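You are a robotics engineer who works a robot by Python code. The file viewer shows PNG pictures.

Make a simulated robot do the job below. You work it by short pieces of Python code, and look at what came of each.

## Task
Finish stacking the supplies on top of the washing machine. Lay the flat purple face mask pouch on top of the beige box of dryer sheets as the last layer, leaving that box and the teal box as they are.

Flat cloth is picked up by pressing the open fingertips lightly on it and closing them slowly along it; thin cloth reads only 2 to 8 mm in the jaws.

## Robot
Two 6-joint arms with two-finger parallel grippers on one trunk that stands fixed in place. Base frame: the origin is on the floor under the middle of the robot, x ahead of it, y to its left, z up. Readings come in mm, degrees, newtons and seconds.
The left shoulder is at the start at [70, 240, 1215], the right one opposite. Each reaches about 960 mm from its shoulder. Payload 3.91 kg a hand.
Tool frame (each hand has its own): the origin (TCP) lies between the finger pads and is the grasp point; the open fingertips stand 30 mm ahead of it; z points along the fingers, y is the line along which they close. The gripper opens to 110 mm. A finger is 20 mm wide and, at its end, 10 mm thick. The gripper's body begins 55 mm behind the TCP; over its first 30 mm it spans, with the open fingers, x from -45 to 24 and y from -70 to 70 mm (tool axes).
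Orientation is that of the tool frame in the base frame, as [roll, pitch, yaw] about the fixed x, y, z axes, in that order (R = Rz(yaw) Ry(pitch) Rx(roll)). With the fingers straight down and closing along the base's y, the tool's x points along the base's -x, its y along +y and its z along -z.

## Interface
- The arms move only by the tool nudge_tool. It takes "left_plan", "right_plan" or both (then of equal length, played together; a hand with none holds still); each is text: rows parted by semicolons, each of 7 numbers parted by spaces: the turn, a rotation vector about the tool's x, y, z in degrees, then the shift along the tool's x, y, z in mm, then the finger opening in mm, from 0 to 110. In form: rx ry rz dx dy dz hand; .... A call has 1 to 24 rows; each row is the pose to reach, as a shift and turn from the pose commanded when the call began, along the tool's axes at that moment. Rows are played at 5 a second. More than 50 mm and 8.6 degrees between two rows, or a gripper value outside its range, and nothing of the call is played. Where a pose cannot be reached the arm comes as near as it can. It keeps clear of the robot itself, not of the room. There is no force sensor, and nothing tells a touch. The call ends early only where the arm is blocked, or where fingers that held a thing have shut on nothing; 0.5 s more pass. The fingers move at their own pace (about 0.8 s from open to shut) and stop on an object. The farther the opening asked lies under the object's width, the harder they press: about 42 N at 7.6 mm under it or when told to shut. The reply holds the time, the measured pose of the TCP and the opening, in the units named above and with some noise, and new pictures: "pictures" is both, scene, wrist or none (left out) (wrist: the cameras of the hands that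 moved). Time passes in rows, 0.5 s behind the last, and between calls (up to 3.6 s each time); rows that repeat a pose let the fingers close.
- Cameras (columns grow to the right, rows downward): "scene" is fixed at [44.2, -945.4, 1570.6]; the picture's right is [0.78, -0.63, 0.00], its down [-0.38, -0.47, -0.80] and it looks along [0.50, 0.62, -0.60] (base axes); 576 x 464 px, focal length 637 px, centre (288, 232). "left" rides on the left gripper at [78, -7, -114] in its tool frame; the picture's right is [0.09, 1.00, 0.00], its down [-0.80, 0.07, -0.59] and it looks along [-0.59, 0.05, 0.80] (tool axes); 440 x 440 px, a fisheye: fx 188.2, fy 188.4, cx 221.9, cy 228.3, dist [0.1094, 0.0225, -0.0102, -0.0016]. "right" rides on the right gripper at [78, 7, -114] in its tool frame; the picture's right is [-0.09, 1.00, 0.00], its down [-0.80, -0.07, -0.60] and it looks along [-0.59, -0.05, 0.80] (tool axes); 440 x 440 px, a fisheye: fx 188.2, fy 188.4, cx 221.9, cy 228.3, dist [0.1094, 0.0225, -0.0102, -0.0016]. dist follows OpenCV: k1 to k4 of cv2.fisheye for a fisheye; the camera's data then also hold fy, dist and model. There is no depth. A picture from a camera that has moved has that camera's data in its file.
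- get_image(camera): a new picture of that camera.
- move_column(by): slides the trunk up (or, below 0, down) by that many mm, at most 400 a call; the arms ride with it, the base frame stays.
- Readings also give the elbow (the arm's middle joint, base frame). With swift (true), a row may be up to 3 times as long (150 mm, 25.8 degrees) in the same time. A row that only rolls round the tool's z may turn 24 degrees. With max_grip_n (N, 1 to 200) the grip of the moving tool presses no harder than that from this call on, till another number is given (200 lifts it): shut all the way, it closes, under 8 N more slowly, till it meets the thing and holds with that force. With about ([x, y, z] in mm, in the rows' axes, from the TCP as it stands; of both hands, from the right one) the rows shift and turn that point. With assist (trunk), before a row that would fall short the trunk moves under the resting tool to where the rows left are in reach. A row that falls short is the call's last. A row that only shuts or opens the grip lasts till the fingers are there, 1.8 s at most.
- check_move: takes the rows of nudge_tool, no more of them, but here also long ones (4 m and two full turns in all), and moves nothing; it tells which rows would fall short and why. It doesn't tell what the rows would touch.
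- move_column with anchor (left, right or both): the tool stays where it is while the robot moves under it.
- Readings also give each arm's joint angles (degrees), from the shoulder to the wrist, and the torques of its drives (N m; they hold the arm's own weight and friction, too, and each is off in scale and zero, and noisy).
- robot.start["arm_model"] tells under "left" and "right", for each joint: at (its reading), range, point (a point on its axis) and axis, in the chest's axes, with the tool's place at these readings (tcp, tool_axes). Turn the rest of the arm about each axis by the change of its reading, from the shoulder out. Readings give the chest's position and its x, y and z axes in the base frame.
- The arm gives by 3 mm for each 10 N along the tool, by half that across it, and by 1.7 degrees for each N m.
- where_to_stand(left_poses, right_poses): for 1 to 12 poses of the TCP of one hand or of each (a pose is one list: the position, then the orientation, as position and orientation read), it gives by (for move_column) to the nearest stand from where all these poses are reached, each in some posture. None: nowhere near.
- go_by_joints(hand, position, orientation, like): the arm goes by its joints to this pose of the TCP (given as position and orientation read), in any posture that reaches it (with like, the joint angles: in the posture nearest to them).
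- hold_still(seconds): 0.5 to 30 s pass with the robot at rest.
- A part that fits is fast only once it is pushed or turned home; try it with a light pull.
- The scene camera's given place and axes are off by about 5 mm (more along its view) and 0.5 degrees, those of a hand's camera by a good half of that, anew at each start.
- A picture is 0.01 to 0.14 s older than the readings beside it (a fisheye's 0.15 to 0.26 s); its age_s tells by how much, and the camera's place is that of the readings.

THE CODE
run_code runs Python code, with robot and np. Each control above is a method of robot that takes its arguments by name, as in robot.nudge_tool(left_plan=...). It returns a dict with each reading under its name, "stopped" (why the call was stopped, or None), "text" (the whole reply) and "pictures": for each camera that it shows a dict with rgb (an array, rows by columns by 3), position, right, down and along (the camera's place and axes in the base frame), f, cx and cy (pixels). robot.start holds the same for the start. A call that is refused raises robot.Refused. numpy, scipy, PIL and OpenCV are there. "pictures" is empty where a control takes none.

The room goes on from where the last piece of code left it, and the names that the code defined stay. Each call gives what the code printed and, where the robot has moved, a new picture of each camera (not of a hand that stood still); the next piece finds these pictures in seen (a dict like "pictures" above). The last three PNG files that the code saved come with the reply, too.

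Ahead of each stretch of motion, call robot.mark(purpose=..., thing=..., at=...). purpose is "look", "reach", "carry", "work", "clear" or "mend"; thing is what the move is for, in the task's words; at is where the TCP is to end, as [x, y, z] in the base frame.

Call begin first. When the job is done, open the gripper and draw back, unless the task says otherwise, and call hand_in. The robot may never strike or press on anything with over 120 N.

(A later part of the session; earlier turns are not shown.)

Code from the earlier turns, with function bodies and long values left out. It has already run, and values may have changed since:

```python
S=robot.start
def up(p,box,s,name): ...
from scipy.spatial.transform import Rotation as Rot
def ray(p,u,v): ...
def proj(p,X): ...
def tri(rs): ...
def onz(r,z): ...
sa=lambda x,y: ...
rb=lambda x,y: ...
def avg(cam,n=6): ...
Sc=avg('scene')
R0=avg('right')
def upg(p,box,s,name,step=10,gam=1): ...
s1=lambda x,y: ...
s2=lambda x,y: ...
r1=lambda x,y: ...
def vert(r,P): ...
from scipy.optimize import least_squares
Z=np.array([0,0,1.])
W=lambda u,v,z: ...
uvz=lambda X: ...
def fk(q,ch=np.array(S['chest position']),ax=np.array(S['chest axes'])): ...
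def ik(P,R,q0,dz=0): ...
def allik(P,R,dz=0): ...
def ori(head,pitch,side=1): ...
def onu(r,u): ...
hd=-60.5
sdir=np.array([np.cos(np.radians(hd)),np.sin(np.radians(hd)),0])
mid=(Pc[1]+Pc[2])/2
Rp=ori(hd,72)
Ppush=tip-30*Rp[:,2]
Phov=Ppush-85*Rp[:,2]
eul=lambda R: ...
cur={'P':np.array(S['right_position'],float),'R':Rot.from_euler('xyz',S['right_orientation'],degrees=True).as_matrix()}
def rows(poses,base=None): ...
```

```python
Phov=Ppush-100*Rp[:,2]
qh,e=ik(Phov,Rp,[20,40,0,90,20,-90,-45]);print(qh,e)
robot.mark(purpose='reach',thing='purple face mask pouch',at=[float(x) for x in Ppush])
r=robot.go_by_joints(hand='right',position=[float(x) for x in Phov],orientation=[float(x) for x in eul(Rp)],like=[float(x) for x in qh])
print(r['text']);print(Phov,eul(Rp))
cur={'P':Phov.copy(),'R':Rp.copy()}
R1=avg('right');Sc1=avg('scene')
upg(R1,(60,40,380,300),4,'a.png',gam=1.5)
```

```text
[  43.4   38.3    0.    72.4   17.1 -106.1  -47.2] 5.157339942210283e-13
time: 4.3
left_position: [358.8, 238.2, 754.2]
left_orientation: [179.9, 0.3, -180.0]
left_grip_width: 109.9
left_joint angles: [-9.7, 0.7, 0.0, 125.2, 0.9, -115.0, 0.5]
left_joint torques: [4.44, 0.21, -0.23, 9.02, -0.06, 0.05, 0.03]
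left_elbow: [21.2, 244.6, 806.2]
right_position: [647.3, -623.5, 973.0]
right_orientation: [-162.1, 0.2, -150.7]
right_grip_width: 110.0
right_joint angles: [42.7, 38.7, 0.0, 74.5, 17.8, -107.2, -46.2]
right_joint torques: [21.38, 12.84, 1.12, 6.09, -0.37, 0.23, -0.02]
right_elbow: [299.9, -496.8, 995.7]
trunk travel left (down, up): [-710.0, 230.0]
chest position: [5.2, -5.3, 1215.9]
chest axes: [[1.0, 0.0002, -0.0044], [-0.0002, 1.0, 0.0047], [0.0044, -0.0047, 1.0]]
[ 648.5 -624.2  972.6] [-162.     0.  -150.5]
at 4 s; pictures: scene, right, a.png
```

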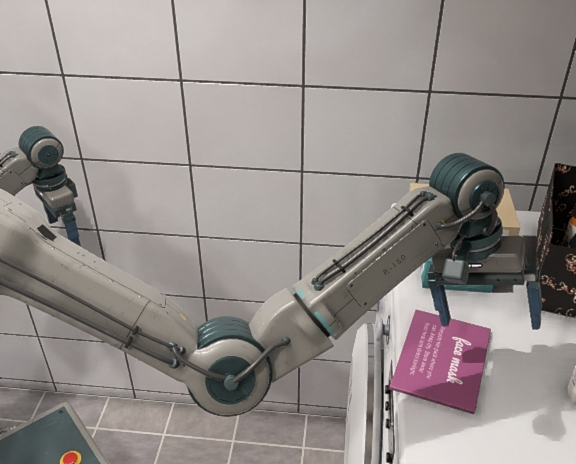

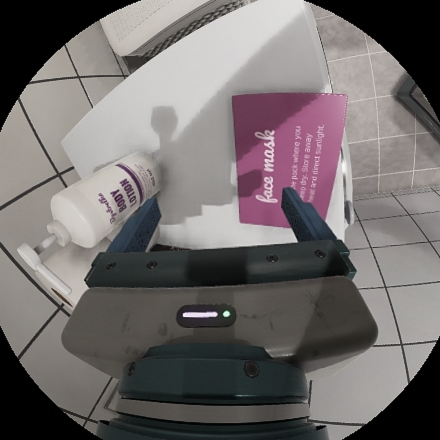

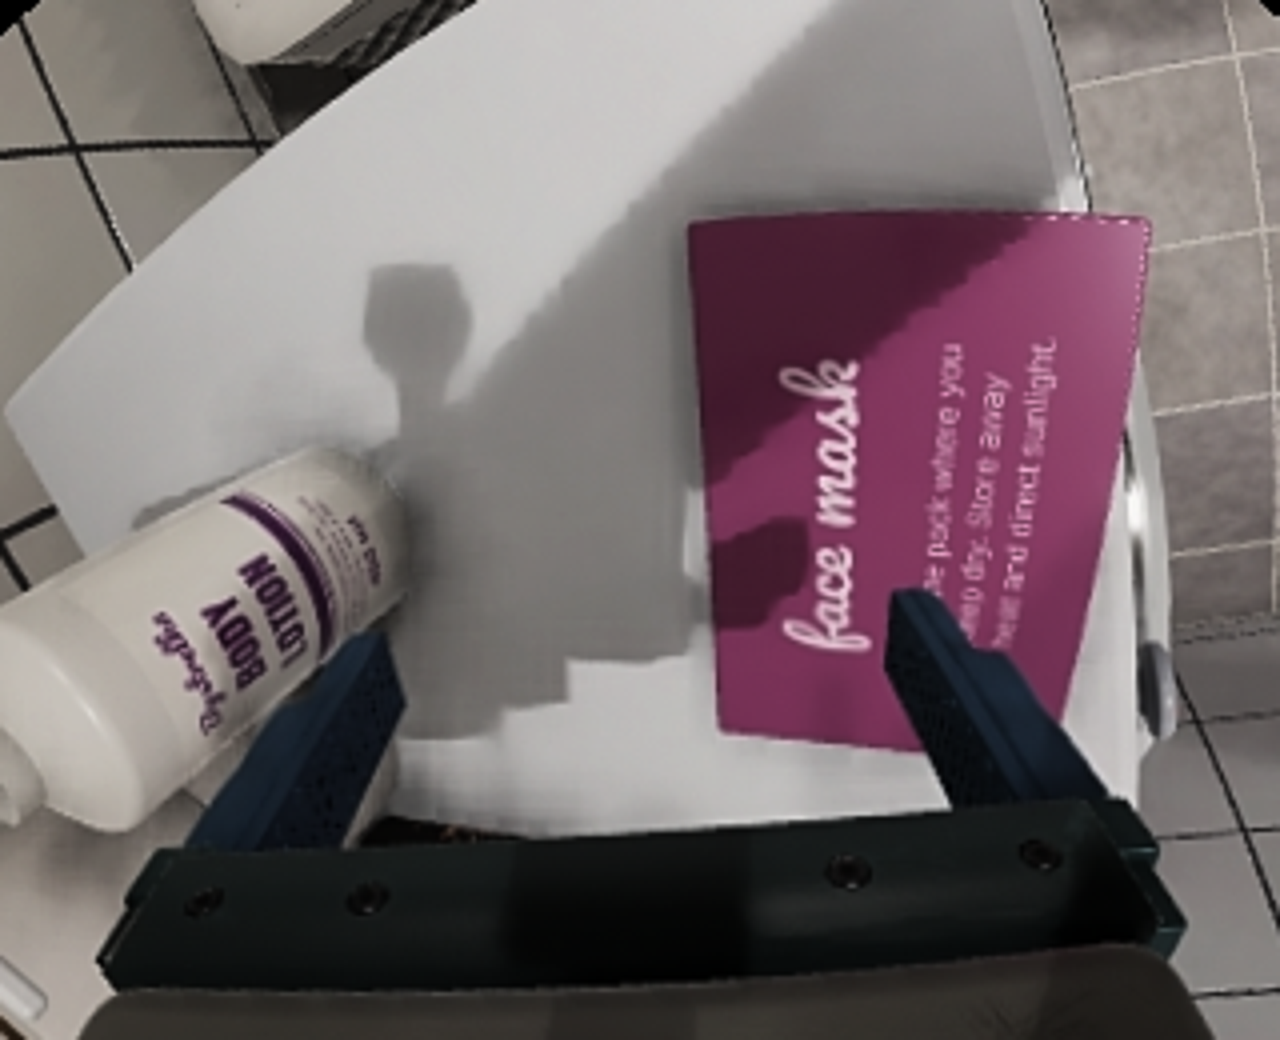

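```python
r2=lambda x,y:ray(R1,60+x/4-.5,40+y/4-.5)
obs={'B':[s2(918,203),r1(460,729),r2(720,731)],'C':[s2(803,778),r1(250,511),r2(689,222)],'D':[s2(210,600),r1(440,379),r2(1152,216)]}
for k,o in obs.items(): print(k,tri(o),tri(o[1:]),tri(o[::2]))
for z in (845,850,855):
    b,c,d=[onz(obs[k][2],z) for k in 'BCD'];print(z,b,c,d,np.linalg.norm(b-c),np.linalg.norm(c-d))
print('edge outer',[uvz(onz(r2(*p),838)) for p in [(1042,2),(1088,205),(1136,640),(1136,790)]])
print('edge flat',[uvz(onz(r2(*p),844)) for p in [(1015,2),(1058,185)]])
print('bottle',[uvz(onz(r2(*p),844)) for p in [(410,530),(385,475),(330,447)]])
print('back corner',uvz(onz(r2(5,410),844)))
print(uvz(R1['position']))
for z in (980,1000,1020,1040): print(z,uvz(onz(ray(R1,58,233),z)),uvz(onz(ray(R1,26,255),z)),uvz(onz(ray(R1,68,290),z)))
```

```text
B (array([ 733.5, -598.2,  847.1]), [0.8, 1.6, 0.8]) (array([ 734.3, -598.2,  845.5]), [1.2, 1.2]) (array([ 734.4, -598.2,  847.4]), [0.0, 0.0])
C (array([ 581.9, -682.2,  853.7]), [1.4, 1.6, 0.6]) (array([ 582.4, -683.1,  849.6]), [0.7, 0.7]) (array([ 581.9, -682.7,  855.5]), [0.4, 0.4])
D (array([ 522.7, -579.7,  855.3]), [1.9, 1.8, 0.4]) (array([ 522. , -579.1,  852.8]), [0.3, 0.3]) (array([ 522.9, -581. ,  857.9]), [0.6, 0.6])
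845 [ 736.1 -597.8  845. ] [ 582.7 -685.   845. ] [ 520.6 -577.7  845. ] 176.42901885142567 123.90754637987015
850 [ 732.3 -598.5  850. ] [ 582.2 -683.7  850. ] [ 521.4 -578.8  850. ] 172.65594317025747 121.25768439569838
855 [ 728.5 -599.1  855. ] [ 581.7 -682.5  855. ] [ 522.2 -579.8  855. ] 168.88286748908928 118.6078224115267
edge outer [array([-99.3, 790.9, 838. ]), array([-46.3, 791.1, 838. ]), array([ 87.1, 790.7, 838. ]), array([151.2, 790.9, 838. ])]
edge flat [array([-99.7, 798.5, 844. ]), array([-53. , 798.8, 844. ])]
bottle [array([ -12.3, 1037.9,  844. ]), array([ -35.5, 1037. ,  844. ]), array([ -54., 1056.,  844.])]
back corner [-154.2 1254.1  844. ]
[ -48.5  837.9 1078.8]
980 [ -10.5 1168.7  980. ] [  29.2 1607.5  980. ] [ 168.3 1465.8  980. ]
1000 [ -18.2 1101.7 1000. ] [  13.4 1451.7 1000. ] [ 124.4 1338.7 1000. ]
1020 [ -25.9 1034.8 1020. ] [  -2.3 1295.9 1020. ] [  80.5 1211.6 1020. ]
1040 [ -33.6  967.8 1040. ] [ -18.  1140.2 1040. ] [  36.6 1084.5 1040. ]
at 4 s; pictures: none, as the robot has not moved
```

```python
from scipy.ndimage import map_coordinates, gaussian_filter
def purp(p):
    a=p['rgb'].astype(float); return a[...,1]
def corners(x):
    c=np.array([x[0],x[1],x[2]]);a=np.radians(x[3]);l=np.array([np.cos(a),np.sin(a),0]);s=np.array([np.sin(a),-np.cos(a),0])
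    return np.array([c+l*x[4]/2-s*x[5]/2,c+l*x[4]/2+s*x[5]/2,c-l*x[4]/2+s*x[5]/2,c-l*x[4]/2-s*x[5]/2])
def edgepts(p,C4,rng=4):
    out=[];a=p['rgb'].astype(float);G=a[...,1];RG=a[...,0]-a[...,1];cen=proj(p,C4.mean(0))
    for i in range(4):
        for t in np.linspace(.06,.94,30):
            X=C4[i]*(1-t)+C4[(i+1)%4]*t;u=proj(p,X);tn=proj(p,X+.01*(C4[(i+1)%4]-C4[i]))-u;n=np.array([tn[1],-tn[0]]);n/=np.linalg.norm(n)
            if n@(u-cen)<0:n=-n
            s=np.arange(-rng-2,rng+2.01,.1);xy=u+s[:,None]*n
            if xy.min()<1 or xy[:,0].max()>a.shape[1]-2 or xy[:,1].max()>a.shape[0]-2: continue
            g=map_coordinates(G,xy.T[::-1],order=1);rg=map_coordinates(RG,xy.T[::-1],order=1)
            if rg[0]<30 or abs(rg[-1])>15 or g[-1]<g[0]+40: continue
            k=np.argmax(np.convolve(np.gradient(g),np.ones(10),'same'))
            if k<20 or k>len(s)-21: continue
            m=(g[k-20]+g[k+20])/2; j=k-20+np.argmax(g[k-20:k+21]>m)
            out.append((i,*xy[j]))
    return out
def adj(p,e):
    q=dict(p);A=np.c_[p['right'],p['down'],p['along']];q['position']=p['position']+A@e[:3];B=A@Rot.from_rotvec(e[3:],degrees=True).as_matrix()
    q['right'],q['down'],q['along']=B.T;return q
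def eres(p,E,x,th=6.3):
    C=corners(x);res=[]
    for i,u,v in E:
        a,b=C[i].copy(),C[(i+1)%4].copy();out=(a+b)/2-C.mean(0)
        if (p['position']-a)@out>0: a[2]-=th;b[2]-=th
        o,d=ray(p,u,v);n=np.cross(a-o,b-o);n/=np.linalg.norm(n);res.append(d@n*p['f'])
    return np.array(res)
x0=np.array([627.7,-588.5,851,29.5,169,119.5])
views=[(Sc,'s'),(R0,'h'),(R1,'h')]
Es=[edgepts(p,corners(x0)) for p,_ in views];print([len(e) for e in Es])
def bundle(views,Es,extra=None):
    def f(y):
        r=[eres(adj(p,y[6:12] if k=='s' else y[12:18]),E,y[:6])/.7 for (p,k),E in zip(views,Es)]
        if extra: r.append(extra(y))
        return np.concatenate(r+[y[6:12]/[4,4,7,.4,.4,.4],y[12:18]/[2,2,3,.25,.25,.25]])
    s=least_squares(f,np.r_[x0,np.zeros(12)],loss='soft_l1');sd=np.sqrt(np.diag(np.linalg.inv(s.jac.T@s.jac)))
    print(s.x.round(2).tolist(),'\n',sd.round(2).tolist(),np.std(s.fun));return s.x
y=bundle(views,Es)
upg(R1,(120,175,180,250),12,'a.png',gam=.6);upg(R1,(265,170,325,245),12,'b.png',gam=.6)
print([proj(R1,np.array(r['right_position'])+Rot.from_euler('xyz',r['right_orientation'],degrees=True).as_matrix()@np.array([a,b,30])) for a in (10,-10) for b in (-55,55)])
upg(Sc1,(420,250,560,345),8,'c.png',gam=.8)
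print([proj(Sc1,np.array(r['right_position'])+Rot.from_euler('xyz',r['right_orientation'],degrees=True).as_matrix()@np.array([a,b,30])) for a in (10,) for b in (-65,-55,55,65)])
```

```text
[115, 113, 100]
[625.29, -587.99, 858.76, 29.89, 168.56, 119.21, -1.19, 23.9, 10.78, 1.43, -0.04, -0.55, 1.21, 1.3, -2.37, -0.24, -0.05, -0.16] 
 [2.63, 1.96, 3.88, 0.24, 0.87, 0.65, 3.48, 5.83, 5.98, 0.31, 0.2, 0.31, 2.04, 2.16, 3.99, 0.18, 0.15, 0.27] 0.7122146035687874
[array([158.8, 199. ]), array([286.2, 188.9]), array([164.5, 218.1]), array([284.1, 209.2])]
[array([536.9, 326.3]), array([528.9, 326. ]), array([445.9, 323.2]), array([438.8, 322.9])]
at 4 s; pictures: a.png, b.png, c.png
```

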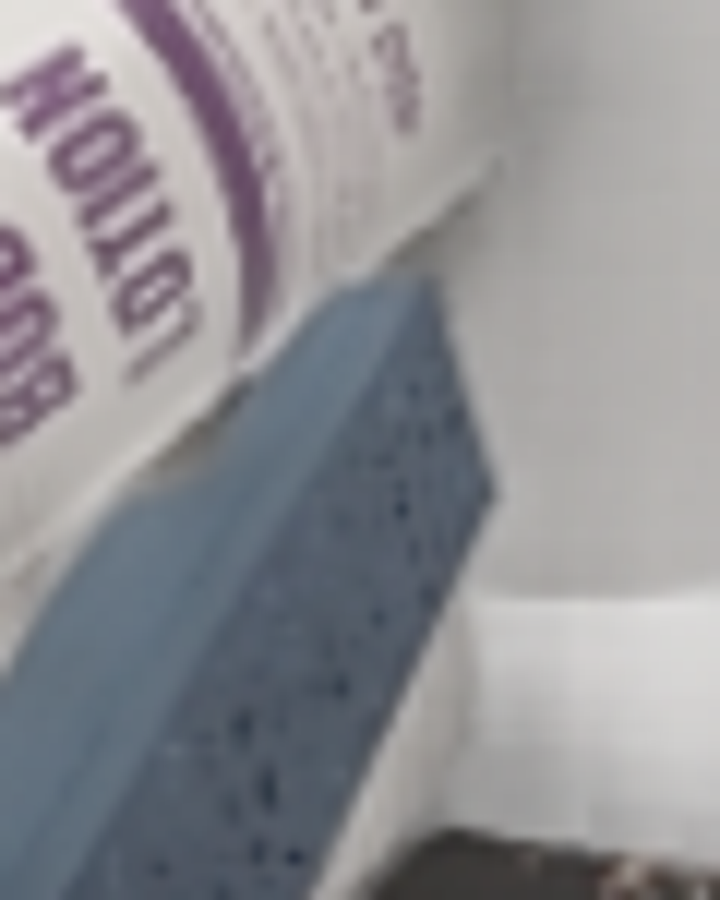

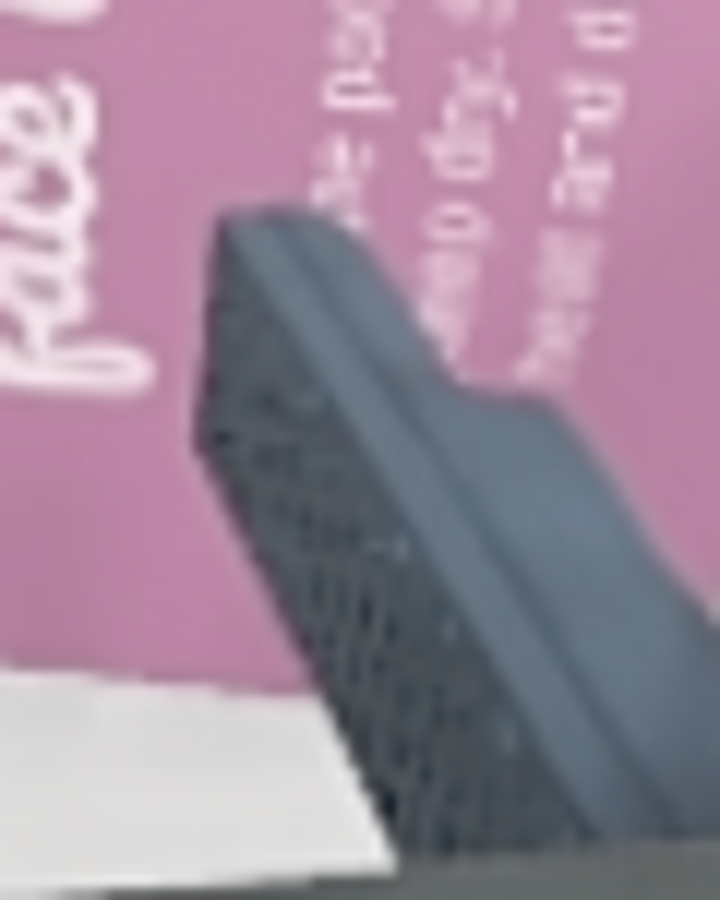

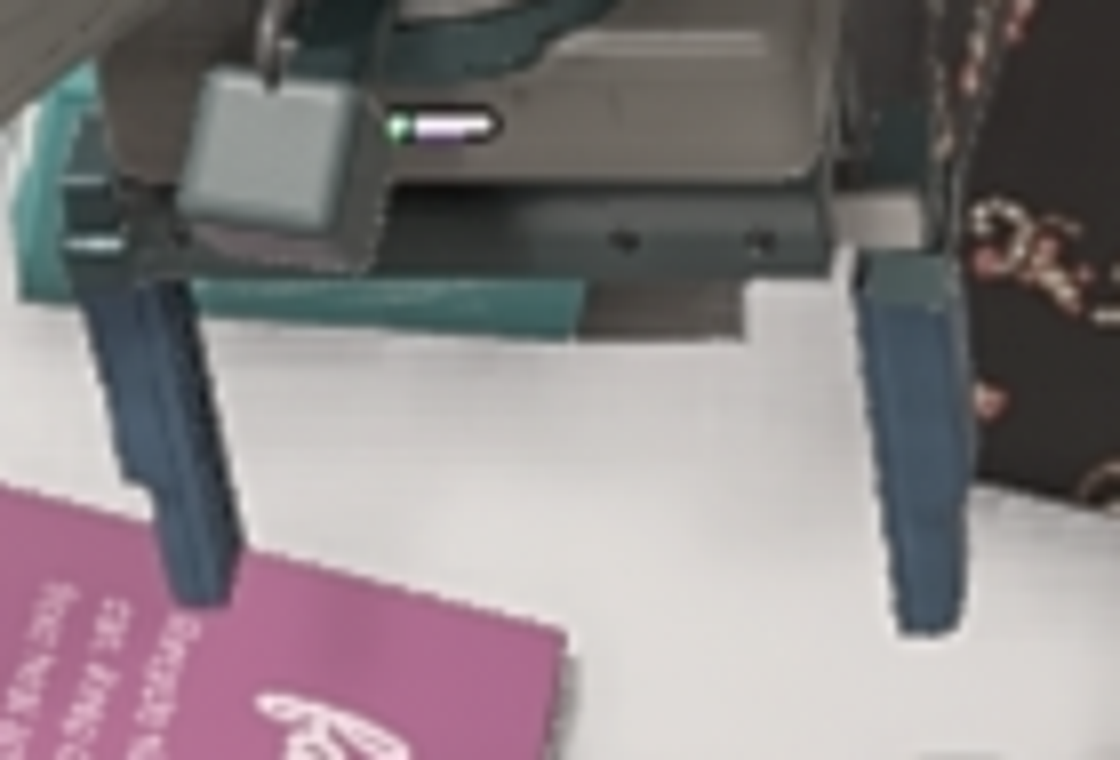

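```python
def pose(r,h='right'): return np.array(r[h+'_position'],float),Rot.from_euler('xyz',r[h+'_orientation'],degrees=True).as_matrix()
rs=[robot.get_image(camera='right') for i in range(5)]
print(rs[0].keys())
for q in rs: print(q.get('right_position'),q['pictures']['right']['position'],q['pictures']['right']['along'].tolist())
P1,Rm1=pose(r);Pst,Rst=pose(S)
for p,P,R in ((R1,P1,Rm1),(R0,Pst,Rst)): print((R.T@(p['position']-P)).round(2).tolist(),(R.T@p['along']).round(4).tolist())
upg(Sc,(245,150,375,250),8,'a.png',gam=.8)
print([proj(Sc,Pst+Rst@np.array([a,b,30])) for a in (10,-10) for b in (-65,-55,55,65)])
```

```text
dict_keys(['stopped', 'text', 'taken', 'pictures'])
None [ 558.2 -626.8 1078.8] [0.6626, 0.0328, -0.7483]
None [ 558.2 -626.8 1078.8] [0.6626, 0.0328, -0.7483]
None [ 558.2 -626.8 1078.8] [0.6626, 0.0328, -0.7483]
None [ 558.2 -626.8 1078.8] [0.6626, 0.0328, -0.7483]
None [ 558.2 -626.8 1078.8] [0.6626, 0.0328, -0.7483]
[78.95, 6.15, -113.46] [-0.5913, -0.0507, 0.8049]
[79.87, 6.38, -111.06] [-0.5929, -0.0527, 0.8036]
[array([334.8, 232.1]), array([328. , 227.4]), array([261.6, 181.6]), array([256.2, 177.9]), array([349.4, 224.6]), array([342.6, 220.1]), array([275.7, 175.6]), array([270.3, 171.9])]
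at 4 s; pictures: a.png
```

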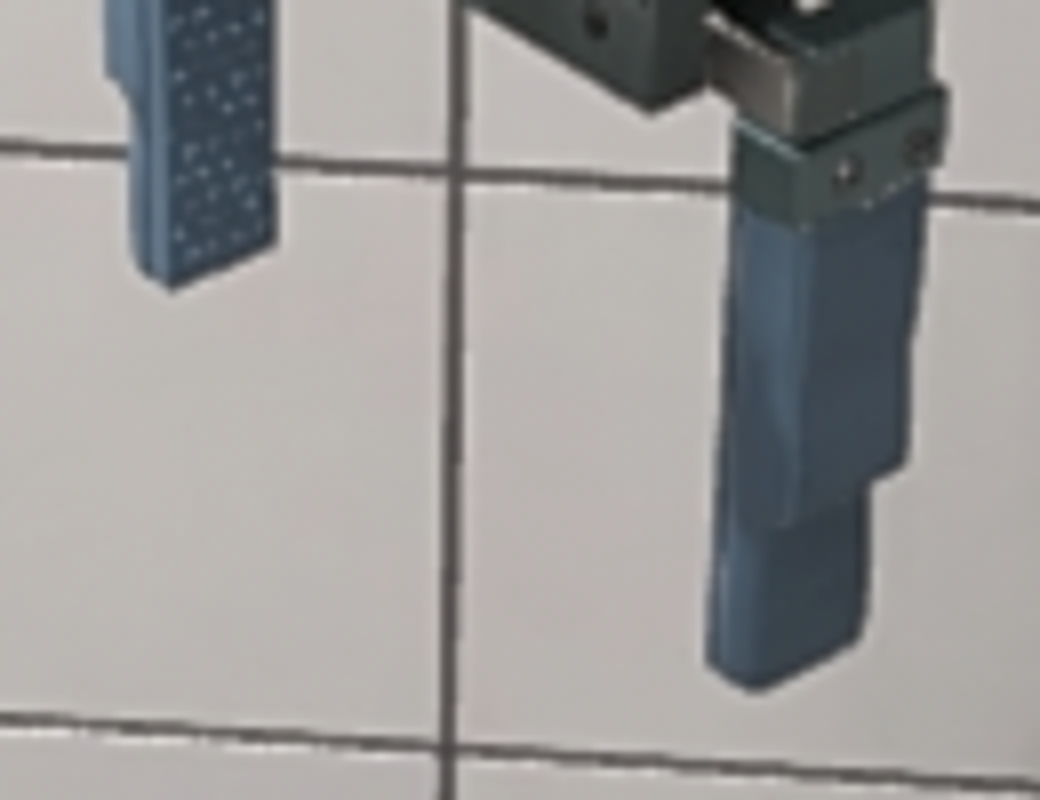

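```python
fh=[((10,-55),(155.5,197.4)),((-10,-55),(160.9,215.8)),((10,55),(282.7,187.0)),((-10,55),(280.5,206.2))]
fs=[(P1+Rm1@np.array([10,-55,30]),(531.75,328.9)),(P1+Rm1@np.array([10,55,30]),(448,325.4)),
    (Pst+Rst@np.array([10,55,30]),(245+170/8-.5,150+293/8-.5)),(Pst+Rst@np.array([-10,55,30]),(245+279/8-.5,150+243/8-.5)),(Pst+Rst@np.array([10,-55,30]),(245+705/8-.5,150+664/8-.5))]
def extra(y):
    a=[(proj(adj(R1,y[12:18]),P1+Rm1@np.array([*t,30]))-u)/.7 for t,u in fh]
    b=[(proj(adj(Sc,y[6:12]),X)-u)/1.5 for X,u in fs]
    return np.concatenate(a+b)
def bundle(views,Es,w=1.5):
    def f(y):
        r=[(eres(adj(p,y[6:12] if k=='s' else y[12:18]),E,y[:6],y[18])-y[19 if k=='s' else 20])/w for (p,k),E in zip(views,Es)]
        return np.concatenate(r+[extra(y),y[6:12]/[4,4,7,.4,.4,.4],y[12:18]/[2,2,3,.25,.25,.25],[(y[18]-6.3)/1,y[19]/.3,y[20]/.3]])
    s=least_squares(f,np.r_[x0,np.zeros(12),6.3,0,0]);sd=np.sqrt(np.diag(np.linalg.inv(s.jac.T@s.jac)))
    print(s.x.round(2).tolist(),'\n',sd.round(2).tolist(),np.std(s.fun));y=s.x
    for (p,k),E in zip(views,Es):
        e=eres(adj(p,y[6:12] if k=='s' else y[12:18]),E,y[:6],y[18]);I=np.array(E)[:,0]
        print(k,[(round(e[I==i].mean(),2).item(),round(e[I==i].std(),2).item()) for i in range(4) if (I==i).any()])
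    print(extra(y));return y
y=bundle(views,Es)
y2=bundle(views[1:],Es[1:])
```

```text
[626.4, -585.35, 854.46, 29.52, 170.66, 121.69, -1.28, -1.16, -4.74, 0.24, -0.27, 0.09, 2.93, 1.79, -0.08, -0.06, 0.04, 0.1, 4.77, -0.13, 0.27] 
 [0.81, 0.58, 1.8, 0.27, 1.49, 1.1, 2.55, 2.6, 3.93, 0.19, 0.19, 0.2, 0.53, 0.5, 0.87, 0.12, 0.12, 0.18, 0.88, 0.25, 0.18] 0.3448895895764997
s [(0.12, 0.12), (-0.48, 0.35), (0.15, 0.06), (-0.43, 1.16)]
h [(0.14, 0.09), (0.42, 0.1), (0.14, 0.1), (0.42, 0.12)]
h [(0.05, 0.15), (0.51, 0.14), (0.14, 0.23), (0.52, 0.57)]
[-0.  -0.6  0.6  0.4 -0.1 -0.8  0.4  0.9  0.3 -0.   0.9  0.5  0.1 -0.3
  0.3 -0.1 -0.4 -0.9]
[626.01, -585.63, 856.11, 29.73, 169.44, 119.54, -2.76, -2.91, -3.67, 0.13, -0.12, 0.07, 3.13, 1.6, -0.06, -0.12, -0.0, 0.06, 6.2, 0.0, 0.12] 
 [0.93, 0.68, 2.8, 0.34, 2.46, 2.0, 2.86, 2.94, 4.24, 0.23, 0.23, 0.25, 0.56, 0.57, 0.9, 0.16, 0.13, 0.19, 0.99, 0.3, 0.25] 0.23295460001535595
h [(0.07, 0.09), (0.25, 0.08), (0.13, 0.11), (0.19, 0.1)]
h [(0.15, 0.15), (0.06, 0.14), (0.11, 0.18), (0.09, 0.56)]
[-0.1 -0.5  0.5  0.4 -0.2 -0.7  0.3  1.  -0.1  0.1  0.5  0.5 -0.2 -0.1
  0.1 -0.  -0.5 -0.5]
at 4 s; pictures: none, as the robot has not moved
```

```python
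from scipy.spatial.transform import Slerp
eh=y[12:18].copy();es=y[6:12].copy()
xp=np.array([626.2,-585.5,855.5,29.6,170,120]);Pc=corners(xp);mid=(Pc[1]+Pc[2])/2
def seg(P0,R0_,g0,P1_,R1_,g1,n,ease=True):
    sl=Slerp([0,1],Rot.from_matrix([R0_,R1_]));out=[]
    for i in range(1,n+1):
        t=i/n
        s=(.5*t+.5*(3*t*t-2*t**3)) if ease else t
        out.append((P0+(P1_-P0)*s,sl(s).as_matrix(),g0+(g1-g0)*t))
    return out
def go(poses,**k):
    global cur,last
    last=robot.nudge_tool(right_plan=rows(poses),**k)
    cur={'P':poses[-1][0].copy(),'R':poses[-1][1].copy()}
    P,R=pose(last)
    print('stopped',last['stopped'],'t',last['time'],'cmd',cur['P'],'meas',P,'rot err',Rot.from_matrix(cur['R'].T@R).as_rotvec(degrees=True),'grip',last['right_grip_width'],last['right_joint angles'],last['right_joint torques'],last['chest position'])
    return last
tip=mid+20*sdir;tip[2]=864
Pa=tip-30*Rp[:,2]
ps=seg(cur['P'],Rp,0,Pa,Rp,0,7)
print(robot.check_move(right_plan=rows(ps))['text'])
go(ps)
R2=avg('right');Sc2=avg('scene')
upg(R2,(120,40,400,270),4,'a.png',gam=1.2);upg(Sc2,(380,300,540,440),7,'b.png',gam=1.2)
```

```text
every row is in reach
stopped None t 6.2 cmd [ 661.1 -647.   892.5] meas [ 660.6 -647.2  892.7] rot err [ 0.  -0.2  0.2] grip 0.1 [40.1, 37.1, 0.0, 64.7, 16.6, -95.2, -47.8] [21.68, 13.14, 1.09, 6.92, -0.4, 0.26, -0.01] [5.4, -5.3, 1214.7]
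at 6 s; pictures: scene, right, a.png, b.png
```

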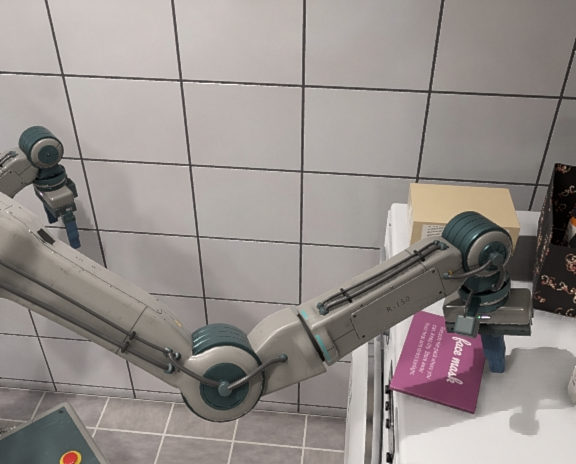

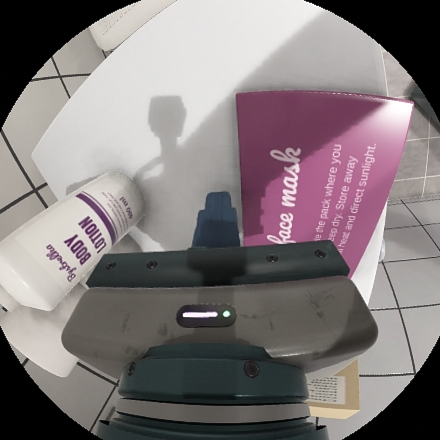

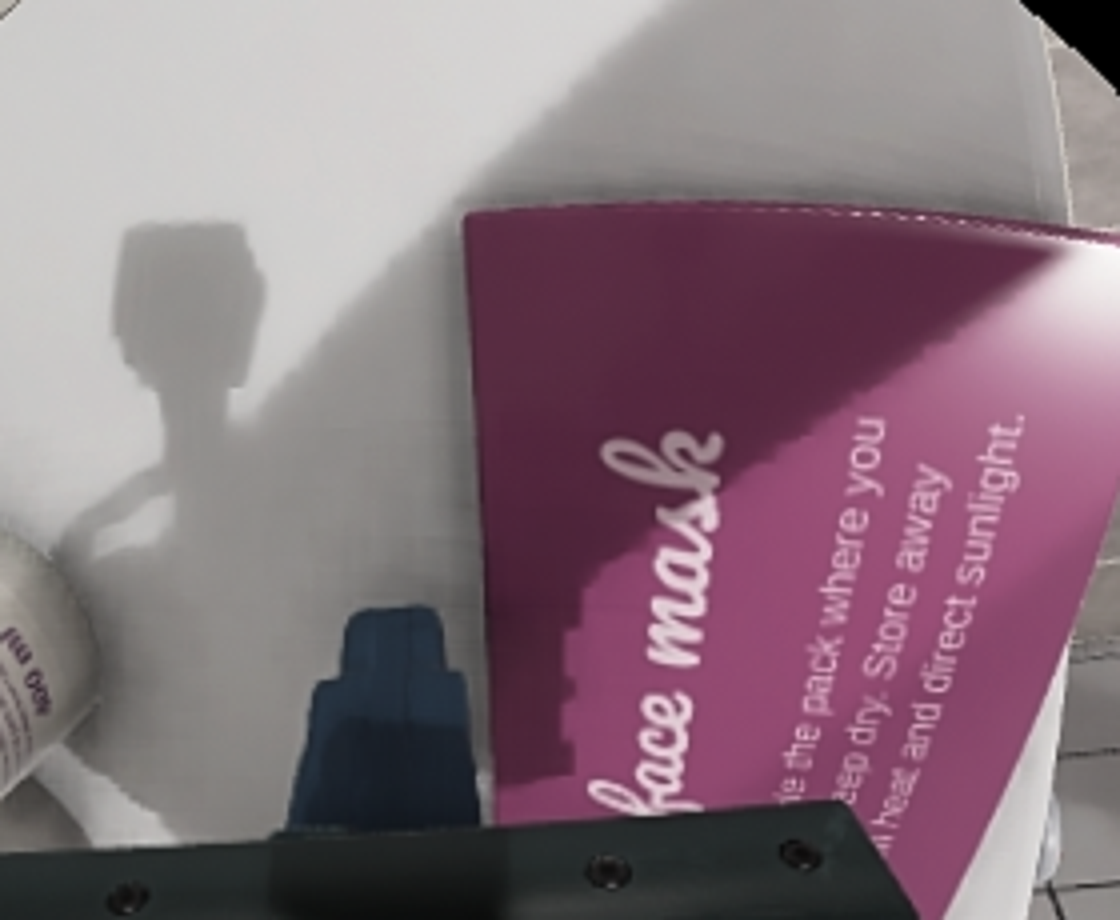

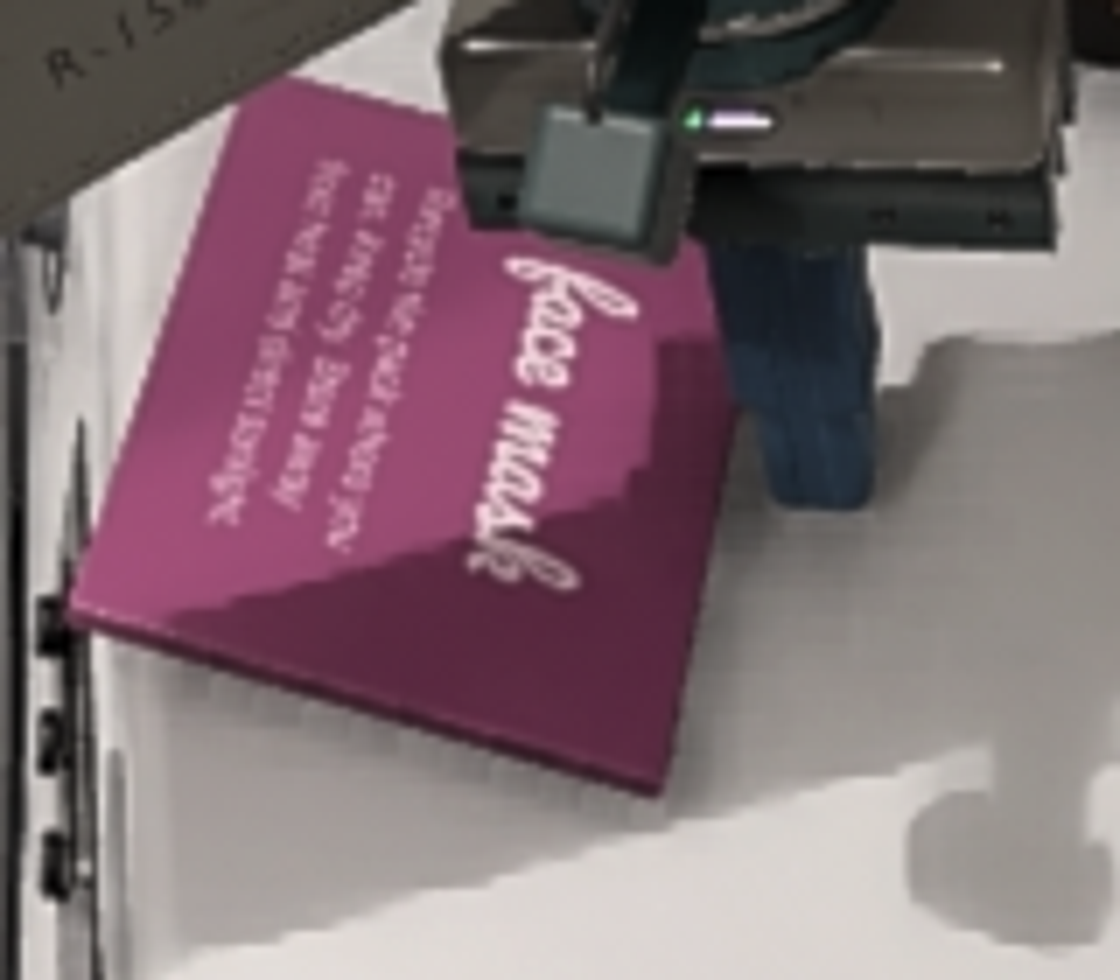

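```python
P2,Rm2=pose(last);print((Rm2.T@(R2['position']-P2)).round(2).tolist())
E2=edgepts(adj(R2,eh),corners(xp));print(len(E2))
ya=bundle(views+[(R2,'h')],Es+[E2]);yb=bundle(views[1:]+[(R2,'h')],Es[1:]+[E2])
eh=yb[12:18].copy()
R1a=adj(R1,eh);R2a=adj(R2,eh)
r2=lambda x,y:ray(R1a,60+x/4-.5,40+y/4-.5)
r3=lambda x,y:ray(R2a,120+x/4-.5,40+y/4-.5)
print('edge outer',[uvz(onz(r2(*p),838)) for p in [(1042,2),(1088,205),(1136,640),(1136,790)]],[uvz(onz(r3(*p),838)) for p in [(1046,40),(1072,220),(1068,660)]])
print('edge flat',[uvz(onz(r2(*p),850)) for p in [(1015,2),(1058,185)]],[uvz(onz(r3(*p),850)) for p in [(1015,40),(1042,215)]])
print([uvz(c) for c in corners(yb[:6])],uvz(yb[:3]))
print(proj(R2a,P2+Rm2@np.array([10,0,30])),(120+395/4-.5,40+606/4-.5))
```

```text
[79.07, 7.28, -114.64]
58
[627.45, -585.54, 852.96, 29.75, 171.12, 122.3, -0.98, -2.09, -5.93, 0.15, -0.29, 0.0, 3.1, 1.57, -0.16, -0.13, -0.0, 0.02, 4.59, -0.1, 0.21] 
 [0.71, 0.51, 1.37, 0.23, 1.23, 0.99, 2.53, 2.58, 3.79, 0.19, 0.19, 0.19, 0.48, 0.46, 0.87, 0.1, 0.1, 0.17, 0.83, 0.24, 0.18] 0.36995606831245514
s [(0.1, 0.12), (-0.38, 0.32), (0.15, 0.07), (-0.37, 1.2)]
h [(0.08, 0.09), (0.25, 0.08), (0.13, 0.11), (0.63, 0.1)]
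h [(0.07, 0.15), (0.83, 0.16), (-0.41, 0.18), (0.06, 0.56)]
h [(-0.19, 0.11), (0.67, 0.22), (0.51, 0.25)]
[ 0.  -0.6  0.7  0.3 -0.1 -0.6  0.4  1.1 -0.  -0.1  0.7  0.3  0.1 -0.4
  0.4 -0.2 -0.5 -0.9]
[627.3, -585.91, 853.68, 30.02, 170.53, 120.96, -2.76, -2.91, -3.67, 0.13, -0.12, 0.07, 3.27, 1.42, 0.01, -0.15, -0.04, -0.09, 5.83, 0.0, 0.13] 
 [0.75, 0.6, 1.73, 0.26, 1.64, 1.47, 2.86, 2.94, 4.24, 0.23, 0.23, 0.25, 0.52, 0.48, 0.9, 0.12, 0.12, 0.18, 0.98, 0.3, 0.22] 0.3119079666199414
h [(0.06, 0.09), (0.14, 0.08), (0.19, 0.13), (0.51, 0.09)]
h [(0.19, 0.15), (0.58, 0.23), (-0.41, 0.14), (-0.27, 0.57)]
h [(-0.33, 0.19), (0.6, 0.15), (0.41, 0.18)]
[-0.1 -0.7  0.5  0.3  0.  -0.3  0.4  1.3 -0.1  0.1  0.5  0.5 -0.2 -0.1
  0.1 -0.  -0.5 -0.5]
edge outer [array([-96.7, 788.8, 838. ]), array([-43.8, 788.9, 838. ]), array([ 89.7, 788.3, 838. ]), array([153.8, 788.4, 838. ])] [array([-72.9, 789.7, 838. ]), array([-42. , 789.6, 838. ]), array([ 48.5, 789.6, 838. ])]
edge flat [array([-95.8, 797.4, 850. ]), array([-50.3, 797.6, 850. ])] [array([-72.1, 800. , 850. ]), array([-44.3, 799.9, 850. ])]
[array([127.3, 821.5, 853.7]), array([ 96. , 938.3, 853.7]), array([-68.7, 894.3, 853.7]), array([-37.5, 777.4, 853.7])] [ 29.3 857.9 853.7]
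[216.7 190.2] (218.25, 191.0)
at 6 s; pictures: none, as the robot has not moved
```

```python
Pb=Pa-11.4*Z-1.5*sdir;Pe=Pb-43*sdir
robot.mark(purpose='work',thing='purple face mask pouch',at=[float(x) for x in Pe])
ps=seg(Pa,Rp,0,Pb,Rp,0,3)+seg(Pb,Rp,0,Pe,Rp,0,8)
go(ps)
R3=avg('right');Sc3=avg('scene')
upg(R3,(140,40,420,270),4,'a.png',gam=1.2);upg(Sc3,(350,300,510,440),7,'b.png',gam=1.2)
```

```text
stopped None t 8.8 cmd [ 639.2 -608.3  881.1] meas [ 638.5 -608.4  880.9] rot err [ 0.1 -0.3  0.2] grip 0.1 [33.7, 36.7, 0.0, 74.7, 18.0, -98.7, -42.7] [19.34, 12.51, 1.26, 6.24, -0.29, 0.09, -0.03] [5.2, -5.2, 1214.7]
at 9 s; pictures: scene, right, a.png, b.png
```

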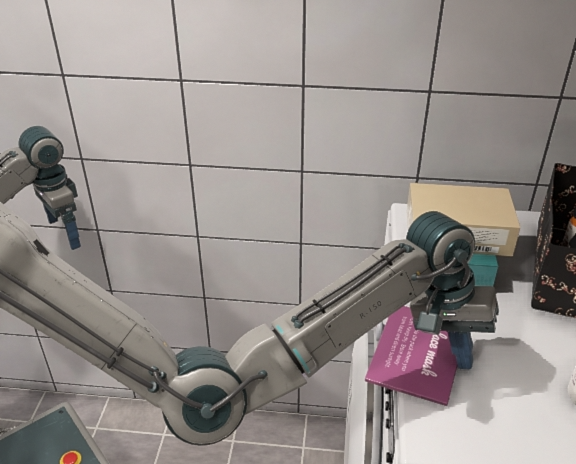

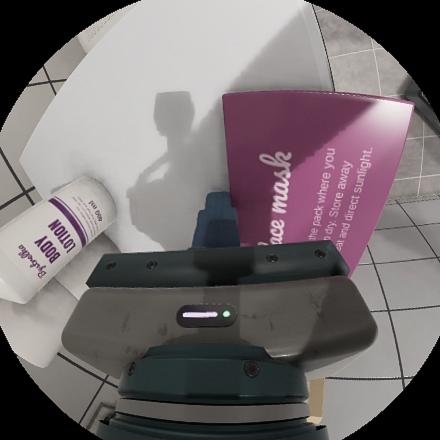

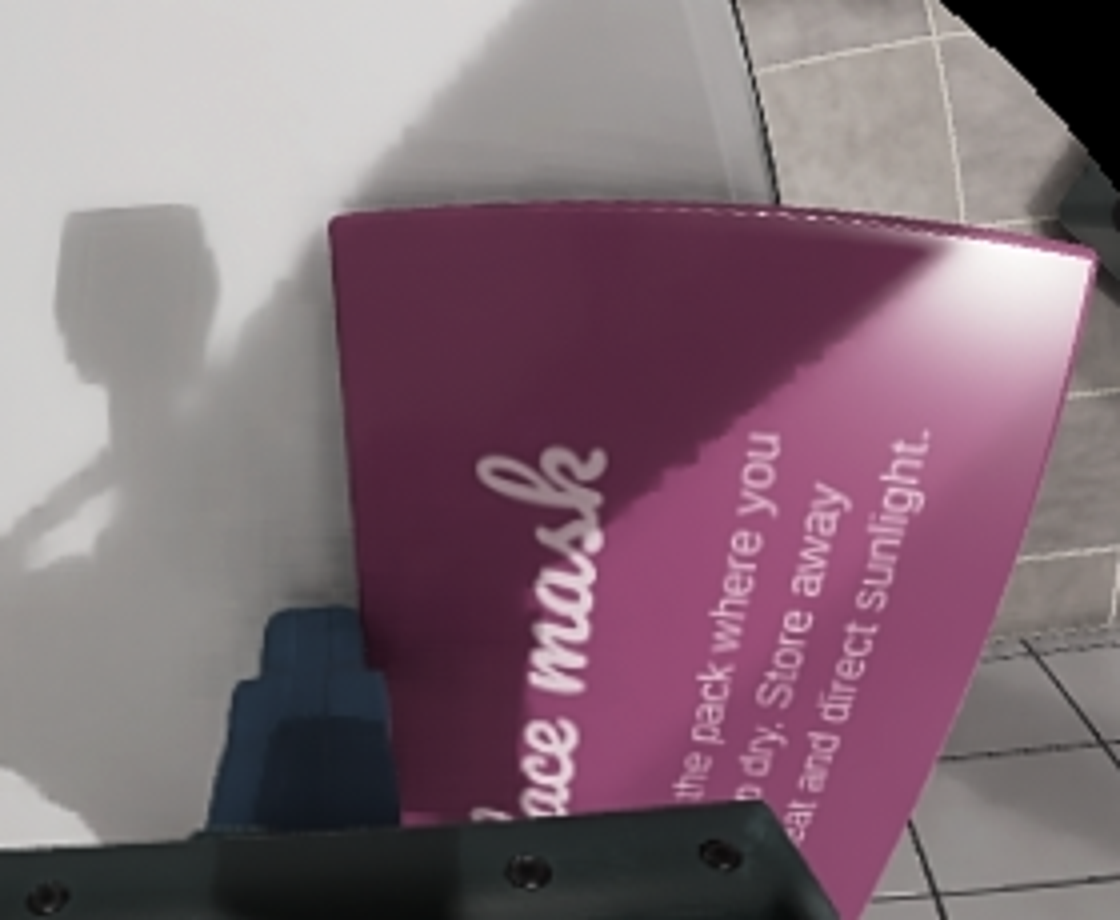

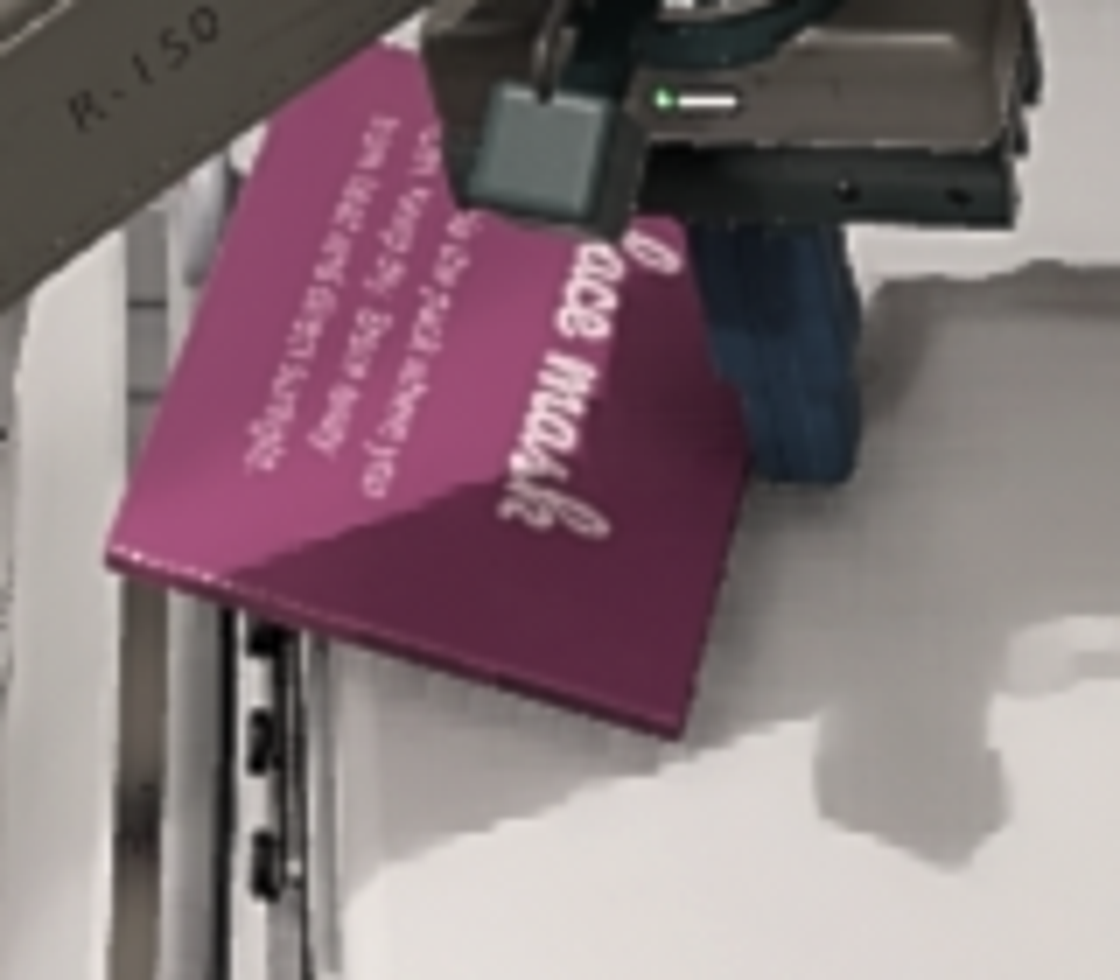

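```python
es=ya[6:12].copy();Sca=adj(Sc,es);R3a=adj(R3,eh)
r4=lambda x,y:ray(R3a,140+x/4-.5,40+y/4-.5)
Cn=onz(r4(330,220),853.5);Dn=onz(r4(1096,261),853.5);An=onz(r4(872,915),853.5)
print(Cn,Dn,An,np.linalg.norm(Cn-Dn),np.degrees(np.arctan2(*(An-Dn)[1::-1])),np.degrees(np.arctan2(*(Cn-Dn)[1::-1])),uvz(Dn))
s3=lambda x,y:ray(Sca,350+x/7-.5,300+y/7-.5)
print(onz(s3(686,720),853.5),onz(s3(106,545),853.5))
print('edge',[uvz(onz(r4(*p),838)) for p in [(733,2),(778,200)]],[uvz(onz(r4(*p),848)) for p in [(690,2),(730,190)]],'buttons',uvz(onz(r4(765,120),785)))
s1=lambda x,y:ray(Sca,370+x/7-.5,170+y/7-.5)
zt=847.5
t1=onz(s1(365,824),zt);t2=onz(s1(852,857),zt);zb=vert(s1(896,678),t2)[2];print('teal',uvz(t1),uvz(t2),zb)
a=onz(s1(277,551),zb);b=onz(s1(1001,603),zb);zz=(vert(s1(304,357),a)[2]+vert(s1(1049,407),b)[2])/2
T=[onz(s1(*p),zz) for p in [(282,92),(968,130),(1049,407),(304,357)]];print([uvz(t) for t in T],uvz(np.mean(T,0)))
```

```text
[ 565.4 -646.3  853.5] [ 507.9 -543.   853.5] [ 625.7 -473.2  853.5] 118.1757797649418 30.68635194710154 -60.917633066217896 [-24.8 743.2 853.5]
[ 566.  -645.   853.5] [ 507.6 -540.8  853.5]
edge [array([-72. , 787.4, 838. ]), array([-40.4, 787.3, 838. ])] [array([-71.5, 795.4, 848. ]), array([-43.5, 796.1, 848. ])] buttons [-57.3 776.1 785. ]
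teal [188.3 835.7 847.5] [188.6 951.5 847.5] 903.6538344843851
[array([337.4, 809.6, 961.6]), array([337.3, 980.1, 961.6]), array([219.8, 979.3, 961.6]), array([221.9, 809.7, 961.6])] [279.1 894.7 961.6]
at 9 s; pictures: none, as the robot has not moved
```

```python
from scipy.interpolate import CubicSpline, PchipInterpolator
hg=-60.3;sg=np.array([np.cos(np.radians(hg)),np.sin(np.radians(hg)),0]);lg=np.cross(Z,sg)
D=np.array([507.7,-542.5,850.5]);Rg=ori(hg,0)
tip0=cur['P']+30*cur['R'][:,2]
loc=lambda X:np.array([(X-D)@sg,(X-D)@lg,X[2]-D[2]])
glo=lambda a:D+a[0]*sg+a[1]*lg+a[2]*Z
l0=loc(tip0);print(l0)
ts=[0,.14,.3,.5,.7,.85,1]
K=np.array([[*l0,72,0],[l0[0]+1,l0[1]-2,20,68,0],[108,70,44,55,0],[50,42,54,35,16],[-12,18,44,16,28],[-34,12,20,5,36],[-30,12,0,0,36]])
sp=PchipInterpolator(ts,K)
def mk(t):
    k=sp(t);R=ori(hd+(hg-hd)*t,k[3]);return glo(k[:3])-30*R[:,2],R,float(k[4])
ps=[mk(t) for t in np.linspace(0,1,18)[1:]]
def handpts(P,R,g):
    L=[[x,s*(g/2+w),z] for x in (-10,10) for s in (-1,1) for w,z in ((0,30),(10,30),(17,5),(22,-25),(25,-55))]+[[x,yy,z] for x in (-45,0,24) for yy in (-70,70) for z in (-55,-85,-120)]+[[100,yy,z] for yy in (-20,30) for z in (-100,-150)]
    return P+np.array(L)@R.T
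def dbox(p,lo,hi): return np.linalg.norm(np.maximum(0,np.maximum(np.array(lo)-p,p-np.array(hi))))
q=np.array(last['right_joint angles'])
for P,R,g in ps:
    H=handpts(P,R,g);q,e=ik(P,R,q)
    print(P,round(g),'pouch',round(min(dbox(loc(h),[0,0,-3],[120,170,3]) for h in H)),'mach',round(min(dbox(uvz(h),[-160,775,0],[440,1300,848]) for h in H)),q)
print(robot.check_move(right_plan=rows(ps))['text'])
```

```text
[131.6  81.6   2.1]
[ 639.  -608.8  888.1] 0 pouch 4 mach 9 [ 34.6  36.5   0.   73.6  17.  -98.3 -43.6]
[ 637.6 -608.6  895.4] 0 pouch 11 mach 16 [ 33.9  36.7   0.   75.7  15.9 -98.2 -43.1]
[ 634.5 -606.5  903.6] 0 pouch 19 mach 24 [ 32.6  36.9   0.   78.9  14.2 -98.  -42.1]
[ 625.8 -598.1  912.5] 0 pouch 28 mach 33 [ 29.6  36.9   0.   84.6  11.1 -97.8 -40.2]
[ 614.6 -587.6  918.7] 0 pouch 35 mach 40 [ 26.1  36.7   0.   90.7   7.  -97.1 -38.1]
[ 601.1 -576.8  921.4] 2 pouch 38 mach 43 [ 22.2  36.3   0.   96.3   2.3 -96.  -36.1]
[ 583.6 -563.9  922.9] 8 pouch 39 mach 44 [ 17.8  35.5   0.  102.1  -3.6 -94.8 -34.2]
[ 565.3 -550.4  922.6] 14 pouch 37 mach 43 [ 13.3  34.    0.  107.2 -10.6 -93.1 -32.6]
[ 548.4 -536.9  920.1] 18 pouch 35 mach 40 [  9.1  31.7   0.  111.1 -18.4 -90.8 -31.5]
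[ 530.4 -522.1  915.4] 22 pouch 30 mach 37 [  4.9  28.6   0.  114.2 -27.1 -87.5 -30.6]
[ 514. -508.  909.] 25 pouch 25 mach 42 [  1.   25.    0.  116.1 -36.1 -83.3 -29.2]
[ 502.2 -497.2  902. ] 28 pouch 26 mach 50 [ -2.1  21.6   0.  116.4 -44.5 -78.8 -27.2]
[ 493.3 -488.2  891.2] 32 pouch 30 mach 56 [ -4.8  18.4   0.  115.4 -52.8 -73.8 -23.8]
[ 487.3 -481.9  878.1] 36 pouch 35 mach 61 [ -6.7  15.9   0.  113.3 -60.5 -69.7 -19.4]
[ 486.5 -481.   867.7] 36 pouch 35 mach 60 [ -7.5  14.8   0.  110.9 -65.5 -67.2 -15.4]
[ 486.9 -481.7  858.6] 36 pouch 34 mach 59 [ -7.8  14.2   0.  108.6 -69.5 -65.6 -11.9]
[ 488.4 -484.4  850.5] 36 pouch 34 mach 56 [ -7.8  14.1   0.  106.5 -71.9 -64.6  -9.1]
every row is in reach
at 9 s; pictures: scene
```

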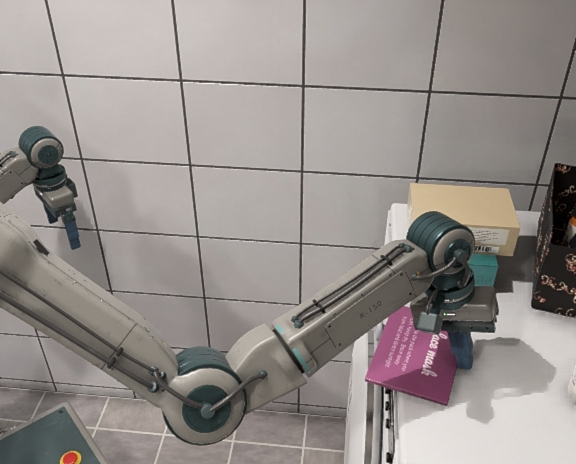

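```python
Pg=glo([29-30,12,0])
robot.mark(purpose='reach',thing='purple face mask pouch',at=[float(x) for x in Pg])
ps[-1]=(glo([-26-30,12,2]),Rg,36);ps.append((glo([-16-30,12,0]),Rg,36))
go(ps)
R4=avg('right');Sc4=avg('scene')
upg(R4,(120,110,320,270),6,'a.png',gam=1);upg(Sc4,(300,300,480,440),6,'b.png',gam=1.2)
```

```text
stopped None t 13.5 cmd [ 495.3 -496.6  850.5] meas [ 496.3 -496.4  849.9] rot err [ 0.   0.  -0.1] grip 35.7 [-7.2, 15.5, 0.0, 106.0, -70.8, -64.9, -9.0] [8.58, 6.15, 1.17, 7.46, -1.23, 0.31, -0.11] [4.8, -4.6, 1215.0]
at 13 s; pictures: scene, right, a.png, b.png
```

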